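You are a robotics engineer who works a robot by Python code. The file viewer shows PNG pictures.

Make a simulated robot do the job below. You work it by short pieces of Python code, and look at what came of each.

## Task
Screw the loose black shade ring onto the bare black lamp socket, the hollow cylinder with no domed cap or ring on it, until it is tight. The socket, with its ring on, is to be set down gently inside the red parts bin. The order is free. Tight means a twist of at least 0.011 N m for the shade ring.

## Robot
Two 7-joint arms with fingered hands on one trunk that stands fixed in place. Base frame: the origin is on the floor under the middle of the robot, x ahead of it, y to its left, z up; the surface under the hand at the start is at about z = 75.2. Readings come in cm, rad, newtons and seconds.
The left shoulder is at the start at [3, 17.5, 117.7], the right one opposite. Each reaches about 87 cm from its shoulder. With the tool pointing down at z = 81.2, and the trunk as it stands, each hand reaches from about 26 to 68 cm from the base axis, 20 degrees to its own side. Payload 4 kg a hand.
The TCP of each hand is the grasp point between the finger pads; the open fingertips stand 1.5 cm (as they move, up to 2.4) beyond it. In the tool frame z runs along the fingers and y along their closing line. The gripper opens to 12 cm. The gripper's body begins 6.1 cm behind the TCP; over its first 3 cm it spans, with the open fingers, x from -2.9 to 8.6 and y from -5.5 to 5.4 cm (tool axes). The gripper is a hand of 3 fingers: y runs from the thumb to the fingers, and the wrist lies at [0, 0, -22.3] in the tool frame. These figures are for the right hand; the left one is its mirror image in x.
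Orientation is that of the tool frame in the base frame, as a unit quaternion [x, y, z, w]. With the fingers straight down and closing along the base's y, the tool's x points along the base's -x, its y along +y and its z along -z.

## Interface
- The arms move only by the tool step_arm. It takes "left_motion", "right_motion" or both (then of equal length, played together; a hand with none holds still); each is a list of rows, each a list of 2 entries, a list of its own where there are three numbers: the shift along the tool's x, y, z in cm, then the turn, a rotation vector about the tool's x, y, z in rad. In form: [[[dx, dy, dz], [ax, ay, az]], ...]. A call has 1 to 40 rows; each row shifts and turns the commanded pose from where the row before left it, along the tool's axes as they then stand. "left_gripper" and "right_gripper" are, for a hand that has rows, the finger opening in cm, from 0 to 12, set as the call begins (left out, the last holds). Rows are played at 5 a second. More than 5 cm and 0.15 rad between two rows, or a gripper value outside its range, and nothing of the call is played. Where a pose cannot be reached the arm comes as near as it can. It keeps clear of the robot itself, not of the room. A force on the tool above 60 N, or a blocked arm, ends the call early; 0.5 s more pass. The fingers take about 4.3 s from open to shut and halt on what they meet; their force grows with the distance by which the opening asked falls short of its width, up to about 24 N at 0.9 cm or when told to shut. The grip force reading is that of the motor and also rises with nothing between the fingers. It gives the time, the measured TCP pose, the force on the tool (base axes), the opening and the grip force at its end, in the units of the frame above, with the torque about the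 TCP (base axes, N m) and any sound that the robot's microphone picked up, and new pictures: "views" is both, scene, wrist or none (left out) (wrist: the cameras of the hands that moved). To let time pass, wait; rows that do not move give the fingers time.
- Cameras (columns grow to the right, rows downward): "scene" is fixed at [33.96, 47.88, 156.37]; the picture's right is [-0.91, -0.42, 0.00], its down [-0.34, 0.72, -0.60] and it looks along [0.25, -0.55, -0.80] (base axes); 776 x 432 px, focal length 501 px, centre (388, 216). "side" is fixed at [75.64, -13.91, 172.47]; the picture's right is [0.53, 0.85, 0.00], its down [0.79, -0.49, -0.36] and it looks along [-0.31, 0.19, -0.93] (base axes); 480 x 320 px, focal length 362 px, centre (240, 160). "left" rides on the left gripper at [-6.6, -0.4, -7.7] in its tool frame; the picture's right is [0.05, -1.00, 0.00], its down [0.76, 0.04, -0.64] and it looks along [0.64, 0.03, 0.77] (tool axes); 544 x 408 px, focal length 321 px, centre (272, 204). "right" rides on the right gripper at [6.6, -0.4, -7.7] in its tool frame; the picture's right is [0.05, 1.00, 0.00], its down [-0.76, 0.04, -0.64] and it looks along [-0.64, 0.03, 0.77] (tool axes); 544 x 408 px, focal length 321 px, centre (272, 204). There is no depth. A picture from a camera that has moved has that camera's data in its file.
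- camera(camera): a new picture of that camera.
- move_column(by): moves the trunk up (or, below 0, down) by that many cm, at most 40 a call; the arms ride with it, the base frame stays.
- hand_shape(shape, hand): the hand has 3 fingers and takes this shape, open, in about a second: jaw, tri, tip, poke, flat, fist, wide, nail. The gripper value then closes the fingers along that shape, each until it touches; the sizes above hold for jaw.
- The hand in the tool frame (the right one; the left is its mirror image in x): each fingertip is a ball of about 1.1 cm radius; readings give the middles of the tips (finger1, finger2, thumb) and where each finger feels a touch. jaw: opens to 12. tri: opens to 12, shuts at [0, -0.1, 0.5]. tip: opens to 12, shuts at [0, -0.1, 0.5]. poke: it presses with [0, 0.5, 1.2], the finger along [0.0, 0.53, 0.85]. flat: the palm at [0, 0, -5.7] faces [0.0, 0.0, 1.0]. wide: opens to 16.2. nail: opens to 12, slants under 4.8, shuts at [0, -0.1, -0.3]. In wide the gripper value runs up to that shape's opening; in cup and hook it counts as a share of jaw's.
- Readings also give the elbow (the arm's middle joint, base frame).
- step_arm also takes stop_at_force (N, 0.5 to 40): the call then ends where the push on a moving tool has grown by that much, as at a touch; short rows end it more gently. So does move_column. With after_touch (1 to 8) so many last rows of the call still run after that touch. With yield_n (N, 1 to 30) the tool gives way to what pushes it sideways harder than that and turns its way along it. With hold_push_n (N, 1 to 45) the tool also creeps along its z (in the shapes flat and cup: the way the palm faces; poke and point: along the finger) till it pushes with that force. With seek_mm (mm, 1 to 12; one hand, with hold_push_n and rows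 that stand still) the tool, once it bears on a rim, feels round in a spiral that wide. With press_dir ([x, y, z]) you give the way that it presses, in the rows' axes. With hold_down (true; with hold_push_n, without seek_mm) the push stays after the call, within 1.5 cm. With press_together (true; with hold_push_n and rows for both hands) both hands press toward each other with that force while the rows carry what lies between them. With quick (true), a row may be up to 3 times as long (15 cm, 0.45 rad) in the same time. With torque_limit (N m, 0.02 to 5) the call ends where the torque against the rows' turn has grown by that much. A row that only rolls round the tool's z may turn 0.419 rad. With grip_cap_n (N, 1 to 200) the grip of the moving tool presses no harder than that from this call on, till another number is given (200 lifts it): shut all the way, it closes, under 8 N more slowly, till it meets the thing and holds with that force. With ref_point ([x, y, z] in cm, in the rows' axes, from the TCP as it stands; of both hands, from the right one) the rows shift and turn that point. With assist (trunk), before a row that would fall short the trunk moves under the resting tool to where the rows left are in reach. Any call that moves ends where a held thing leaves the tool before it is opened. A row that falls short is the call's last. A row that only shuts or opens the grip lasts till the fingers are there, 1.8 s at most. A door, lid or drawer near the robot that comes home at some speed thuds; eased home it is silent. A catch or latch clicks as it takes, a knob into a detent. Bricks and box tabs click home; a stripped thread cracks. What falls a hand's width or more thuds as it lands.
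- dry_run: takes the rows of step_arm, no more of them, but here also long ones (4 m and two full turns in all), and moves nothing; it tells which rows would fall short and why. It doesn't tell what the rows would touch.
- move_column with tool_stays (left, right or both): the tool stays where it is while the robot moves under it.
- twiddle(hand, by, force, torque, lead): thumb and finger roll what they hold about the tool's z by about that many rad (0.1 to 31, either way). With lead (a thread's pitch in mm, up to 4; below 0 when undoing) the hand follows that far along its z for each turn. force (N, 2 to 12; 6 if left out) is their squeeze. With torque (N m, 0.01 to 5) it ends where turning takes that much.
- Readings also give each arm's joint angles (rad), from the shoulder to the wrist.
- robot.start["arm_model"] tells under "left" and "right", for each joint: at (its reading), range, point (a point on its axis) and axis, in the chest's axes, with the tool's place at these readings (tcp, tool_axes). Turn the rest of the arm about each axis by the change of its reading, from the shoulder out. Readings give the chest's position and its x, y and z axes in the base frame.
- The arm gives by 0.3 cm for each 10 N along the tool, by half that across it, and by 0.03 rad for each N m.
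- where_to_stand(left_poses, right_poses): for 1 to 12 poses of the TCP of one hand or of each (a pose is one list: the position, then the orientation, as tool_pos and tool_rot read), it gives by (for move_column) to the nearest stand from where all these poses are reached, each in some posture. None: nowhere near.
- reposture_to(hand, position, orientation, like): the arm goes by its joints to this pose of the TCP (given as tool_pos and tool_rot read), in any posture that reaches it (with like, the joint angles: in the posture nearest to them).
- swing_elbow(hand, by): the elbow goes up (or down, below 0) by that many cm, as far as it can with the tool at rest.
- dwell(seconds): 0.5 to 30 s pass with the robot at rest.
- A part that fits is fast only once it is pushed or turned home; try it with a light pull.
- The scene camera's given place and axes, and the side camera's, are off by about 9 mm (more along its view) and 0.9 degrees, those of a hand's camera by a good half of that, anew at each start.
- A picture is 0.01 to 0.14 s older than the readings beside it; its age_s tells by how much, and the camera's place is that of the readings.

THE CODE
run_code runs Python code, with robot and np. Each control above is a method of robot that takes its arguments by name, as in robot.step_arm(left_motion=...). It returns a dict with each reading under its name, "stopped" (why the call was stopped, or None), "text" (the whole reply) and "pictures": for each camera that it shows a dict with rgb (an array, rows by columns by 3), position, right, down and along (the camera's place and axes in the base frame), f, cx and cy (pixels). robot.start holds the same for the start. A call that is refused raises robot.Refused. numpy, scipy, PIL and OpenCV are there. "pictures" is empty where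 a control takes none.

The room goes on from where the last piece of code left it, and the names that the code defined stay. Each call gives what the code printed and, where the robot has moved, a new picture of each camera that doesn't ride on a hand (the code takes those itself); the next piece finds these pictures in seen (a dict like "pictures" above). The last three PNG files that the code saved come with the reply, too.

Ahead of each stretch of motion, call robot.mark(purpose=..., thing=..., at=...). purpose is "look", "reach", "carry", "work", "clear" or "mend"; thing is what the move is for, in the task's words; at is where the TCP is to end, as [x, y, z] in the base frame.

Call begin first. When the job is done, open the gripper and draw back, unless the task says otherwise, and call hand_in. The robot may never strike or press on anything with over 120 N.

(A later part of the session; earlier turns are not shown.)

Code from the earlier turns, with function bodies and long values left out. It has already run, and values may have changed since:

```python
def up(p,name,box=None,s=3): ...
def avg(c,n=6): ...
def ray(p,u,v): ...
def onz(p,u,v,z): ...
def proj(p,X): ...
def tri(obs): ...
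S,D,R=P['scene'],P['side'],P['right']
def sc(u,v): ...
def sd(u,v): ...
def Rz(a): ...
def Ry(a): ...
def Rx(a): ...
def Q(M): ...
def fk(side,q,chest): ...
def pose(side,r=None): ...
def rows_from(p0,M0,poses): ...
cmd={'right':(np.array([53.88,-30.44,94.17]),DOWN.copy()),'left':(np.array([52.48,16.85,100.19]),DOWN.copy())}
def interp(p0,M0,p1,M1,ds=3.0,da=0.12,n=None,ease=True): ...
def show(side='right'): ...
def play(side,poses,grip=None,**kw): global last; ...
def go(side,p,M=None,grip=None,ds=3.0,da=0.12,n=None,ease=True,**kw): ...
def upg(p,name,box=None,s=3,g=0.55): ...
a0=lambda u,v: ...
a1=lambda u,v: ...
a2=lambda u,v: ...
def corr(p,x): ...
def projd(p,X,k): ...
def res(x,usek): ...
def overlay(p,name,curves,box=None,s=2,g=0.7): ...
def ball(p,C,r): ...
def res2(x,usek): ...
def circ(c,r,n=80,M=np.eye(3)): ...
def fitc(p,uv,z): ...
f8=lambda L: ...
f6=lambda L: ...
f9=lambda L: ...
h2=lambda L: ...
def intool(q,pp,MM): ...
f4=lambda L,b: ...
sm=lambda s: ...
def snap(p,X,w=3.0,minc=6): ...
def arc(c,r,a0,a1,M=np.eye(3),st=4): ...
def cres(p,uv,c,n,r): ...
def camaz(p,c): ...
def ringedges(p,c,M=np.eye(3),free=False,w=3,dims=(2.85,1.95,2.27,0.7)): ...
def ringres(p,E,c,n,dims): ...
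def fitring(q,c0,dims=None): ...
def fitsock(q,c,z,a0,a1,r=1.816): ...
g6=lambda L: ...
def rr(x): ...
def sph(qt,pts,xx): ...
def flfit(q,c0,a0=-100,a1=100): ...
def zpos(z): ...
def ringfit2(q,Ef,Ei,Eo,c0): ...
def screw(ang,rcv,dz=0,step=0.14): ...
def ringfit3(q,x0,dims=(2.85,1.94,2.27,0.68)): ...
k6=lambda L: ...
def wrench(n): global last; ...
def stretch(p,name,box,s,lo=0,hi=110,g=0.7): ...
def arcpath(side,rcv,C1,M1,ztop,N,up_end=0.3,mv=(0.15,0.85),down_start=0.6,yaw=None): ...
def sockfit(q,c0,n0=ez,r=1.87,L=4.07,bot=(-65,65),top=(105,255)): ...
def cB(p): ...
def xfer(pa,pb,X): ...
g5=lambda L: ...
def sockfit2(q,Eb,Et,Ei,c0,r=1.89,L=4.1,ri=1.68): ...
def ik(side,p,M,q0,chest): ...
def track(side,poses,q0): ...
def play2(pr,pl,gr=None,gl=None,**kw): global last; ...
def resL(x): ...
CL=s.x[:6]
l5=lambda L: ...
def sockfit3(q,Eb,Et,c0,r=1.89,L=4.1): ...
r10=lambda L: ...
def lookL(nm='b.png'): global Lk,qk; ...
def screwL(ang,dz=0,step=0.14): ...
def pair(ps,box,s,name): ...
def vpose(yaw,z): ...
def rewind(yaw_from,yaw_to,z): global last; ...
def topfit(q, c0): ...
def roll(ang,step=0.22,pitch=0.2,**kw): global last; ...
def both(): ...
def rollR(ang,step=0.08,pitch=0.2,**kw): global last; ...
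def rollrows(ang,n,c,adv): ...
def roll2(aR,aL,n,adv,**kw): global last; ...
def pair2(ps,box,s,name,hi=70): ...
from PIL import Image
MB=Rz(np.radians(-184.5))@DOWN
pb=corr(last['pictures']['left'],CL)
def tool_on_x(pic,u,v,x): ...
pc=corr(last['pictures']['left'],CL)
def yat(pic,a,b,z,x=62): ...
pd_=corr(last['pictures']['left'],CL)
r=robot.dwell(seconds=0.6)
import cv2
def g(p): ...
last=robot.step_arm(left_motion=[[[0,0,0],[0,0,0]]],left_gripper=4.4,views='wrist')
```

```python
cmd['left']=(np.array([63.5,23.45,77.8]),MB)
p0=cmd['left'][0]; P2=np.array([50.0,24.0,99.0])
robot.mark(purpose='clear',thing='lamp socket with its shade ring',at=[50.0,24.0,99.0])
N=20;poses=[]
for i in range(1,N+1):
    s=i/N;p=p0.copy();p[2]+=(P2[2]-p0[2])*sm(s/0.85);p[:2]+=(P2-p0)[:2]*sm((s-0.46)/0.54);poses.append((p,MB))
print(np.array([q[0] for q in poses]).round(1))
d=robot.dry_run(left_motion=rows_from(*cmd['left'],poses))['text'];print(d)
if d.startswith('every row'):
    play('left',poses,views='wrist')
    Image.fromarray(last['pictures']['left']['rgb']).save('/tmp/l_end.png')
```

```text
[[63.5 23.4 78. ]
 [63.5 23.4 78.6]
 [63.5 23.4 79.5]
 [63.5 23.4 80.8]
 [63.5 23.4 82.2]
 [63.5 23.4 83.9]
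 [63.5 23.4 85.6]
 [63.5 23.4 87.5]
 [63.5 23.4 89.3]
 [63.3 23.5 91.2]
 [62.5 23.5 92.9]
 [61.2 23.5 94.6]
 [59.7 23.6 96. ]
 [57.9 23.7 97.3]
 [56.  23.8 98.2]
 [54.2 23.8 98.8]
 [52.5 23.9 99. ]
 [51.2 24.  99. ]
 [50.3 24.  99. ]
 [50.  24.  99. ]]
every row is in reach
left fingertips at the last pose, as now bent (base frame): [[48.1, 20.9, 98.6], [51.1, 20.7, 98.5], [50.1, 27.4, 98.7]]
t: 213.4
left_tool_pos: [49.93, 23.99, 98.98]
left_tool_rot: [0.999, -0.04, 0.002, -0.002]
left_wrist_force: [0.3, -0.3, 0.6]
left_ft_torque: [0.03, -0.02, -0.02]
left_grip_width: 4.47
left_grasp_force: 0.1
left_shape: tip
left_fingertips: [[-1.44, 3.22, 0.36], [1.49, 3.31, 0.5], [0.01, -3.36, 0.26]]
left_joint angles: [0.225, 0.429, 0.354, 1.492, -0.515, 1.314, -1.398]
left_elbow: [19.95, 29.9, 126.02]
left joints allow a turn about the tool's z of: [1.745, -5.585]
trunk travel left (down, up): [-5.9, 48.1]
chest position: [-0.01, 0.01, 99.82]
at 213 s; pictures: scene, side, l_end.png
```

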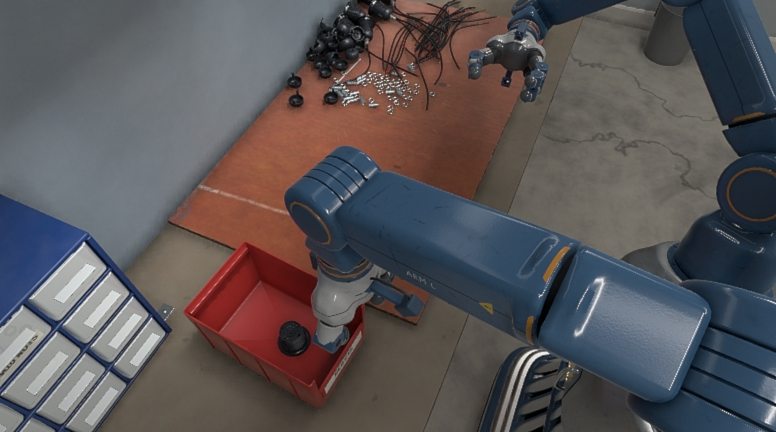

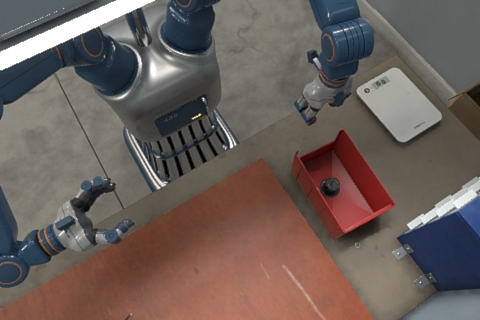

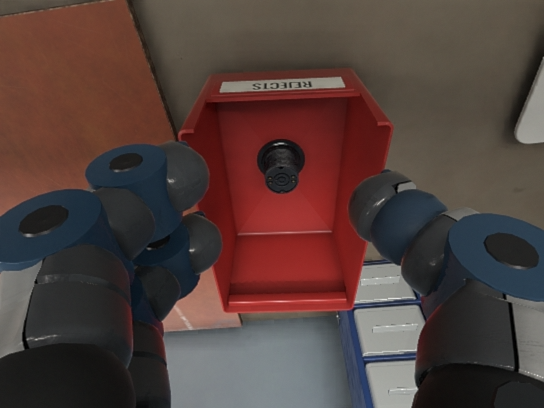

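```python
a=avg('scene',4);b=avg('side',4);c=avg('left',4)
Image.fromarray(np.vstack([np.asarray(S['rgb']),a['rgb']]).astype(np.uint8)).save('/tmp/cmp_scene.png')
Image.fromarray(np.hstack([np.asarray(D['rgb']),b['rgb']]).astype(np.uint8)).save('/tmp/cmp_side.png')
upg(c,'/tmp/fin_l.png',(235,120,330,210),8)
```

```text
at 213 s; pictures: cmp_scene.png, cmp_side.png, fin_l.png
```

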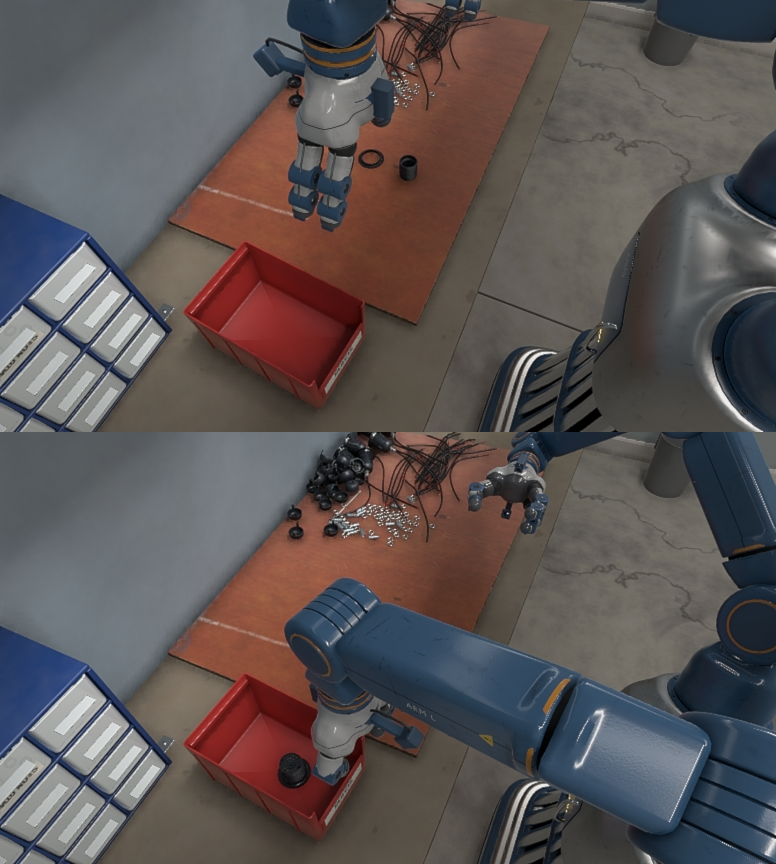

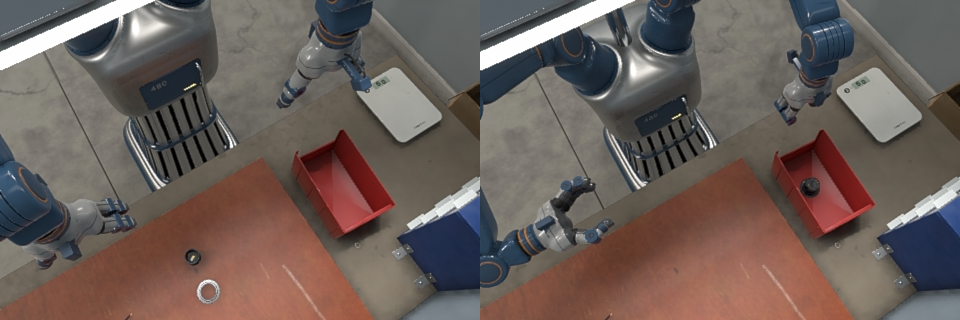

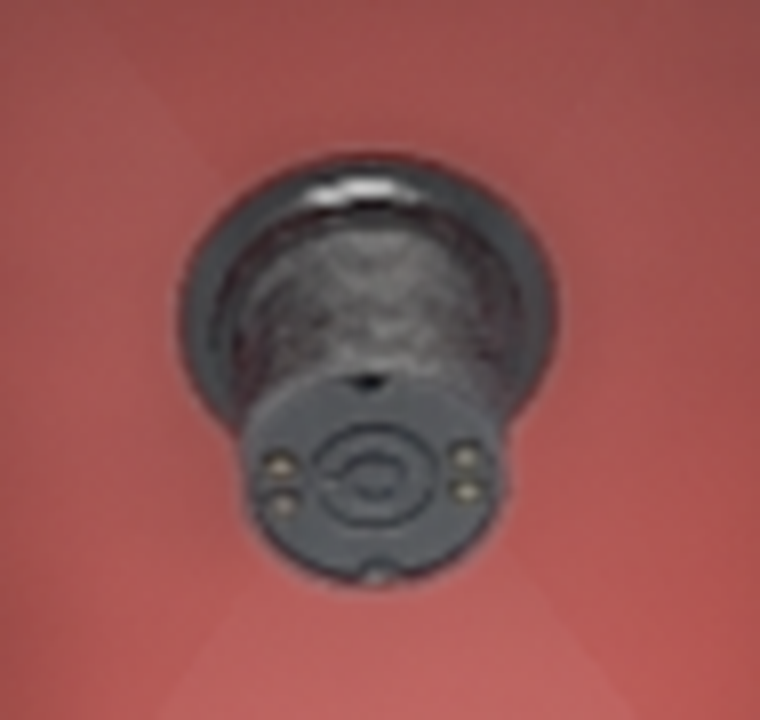

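Request:
hand_in()

```text
Handed in.
```

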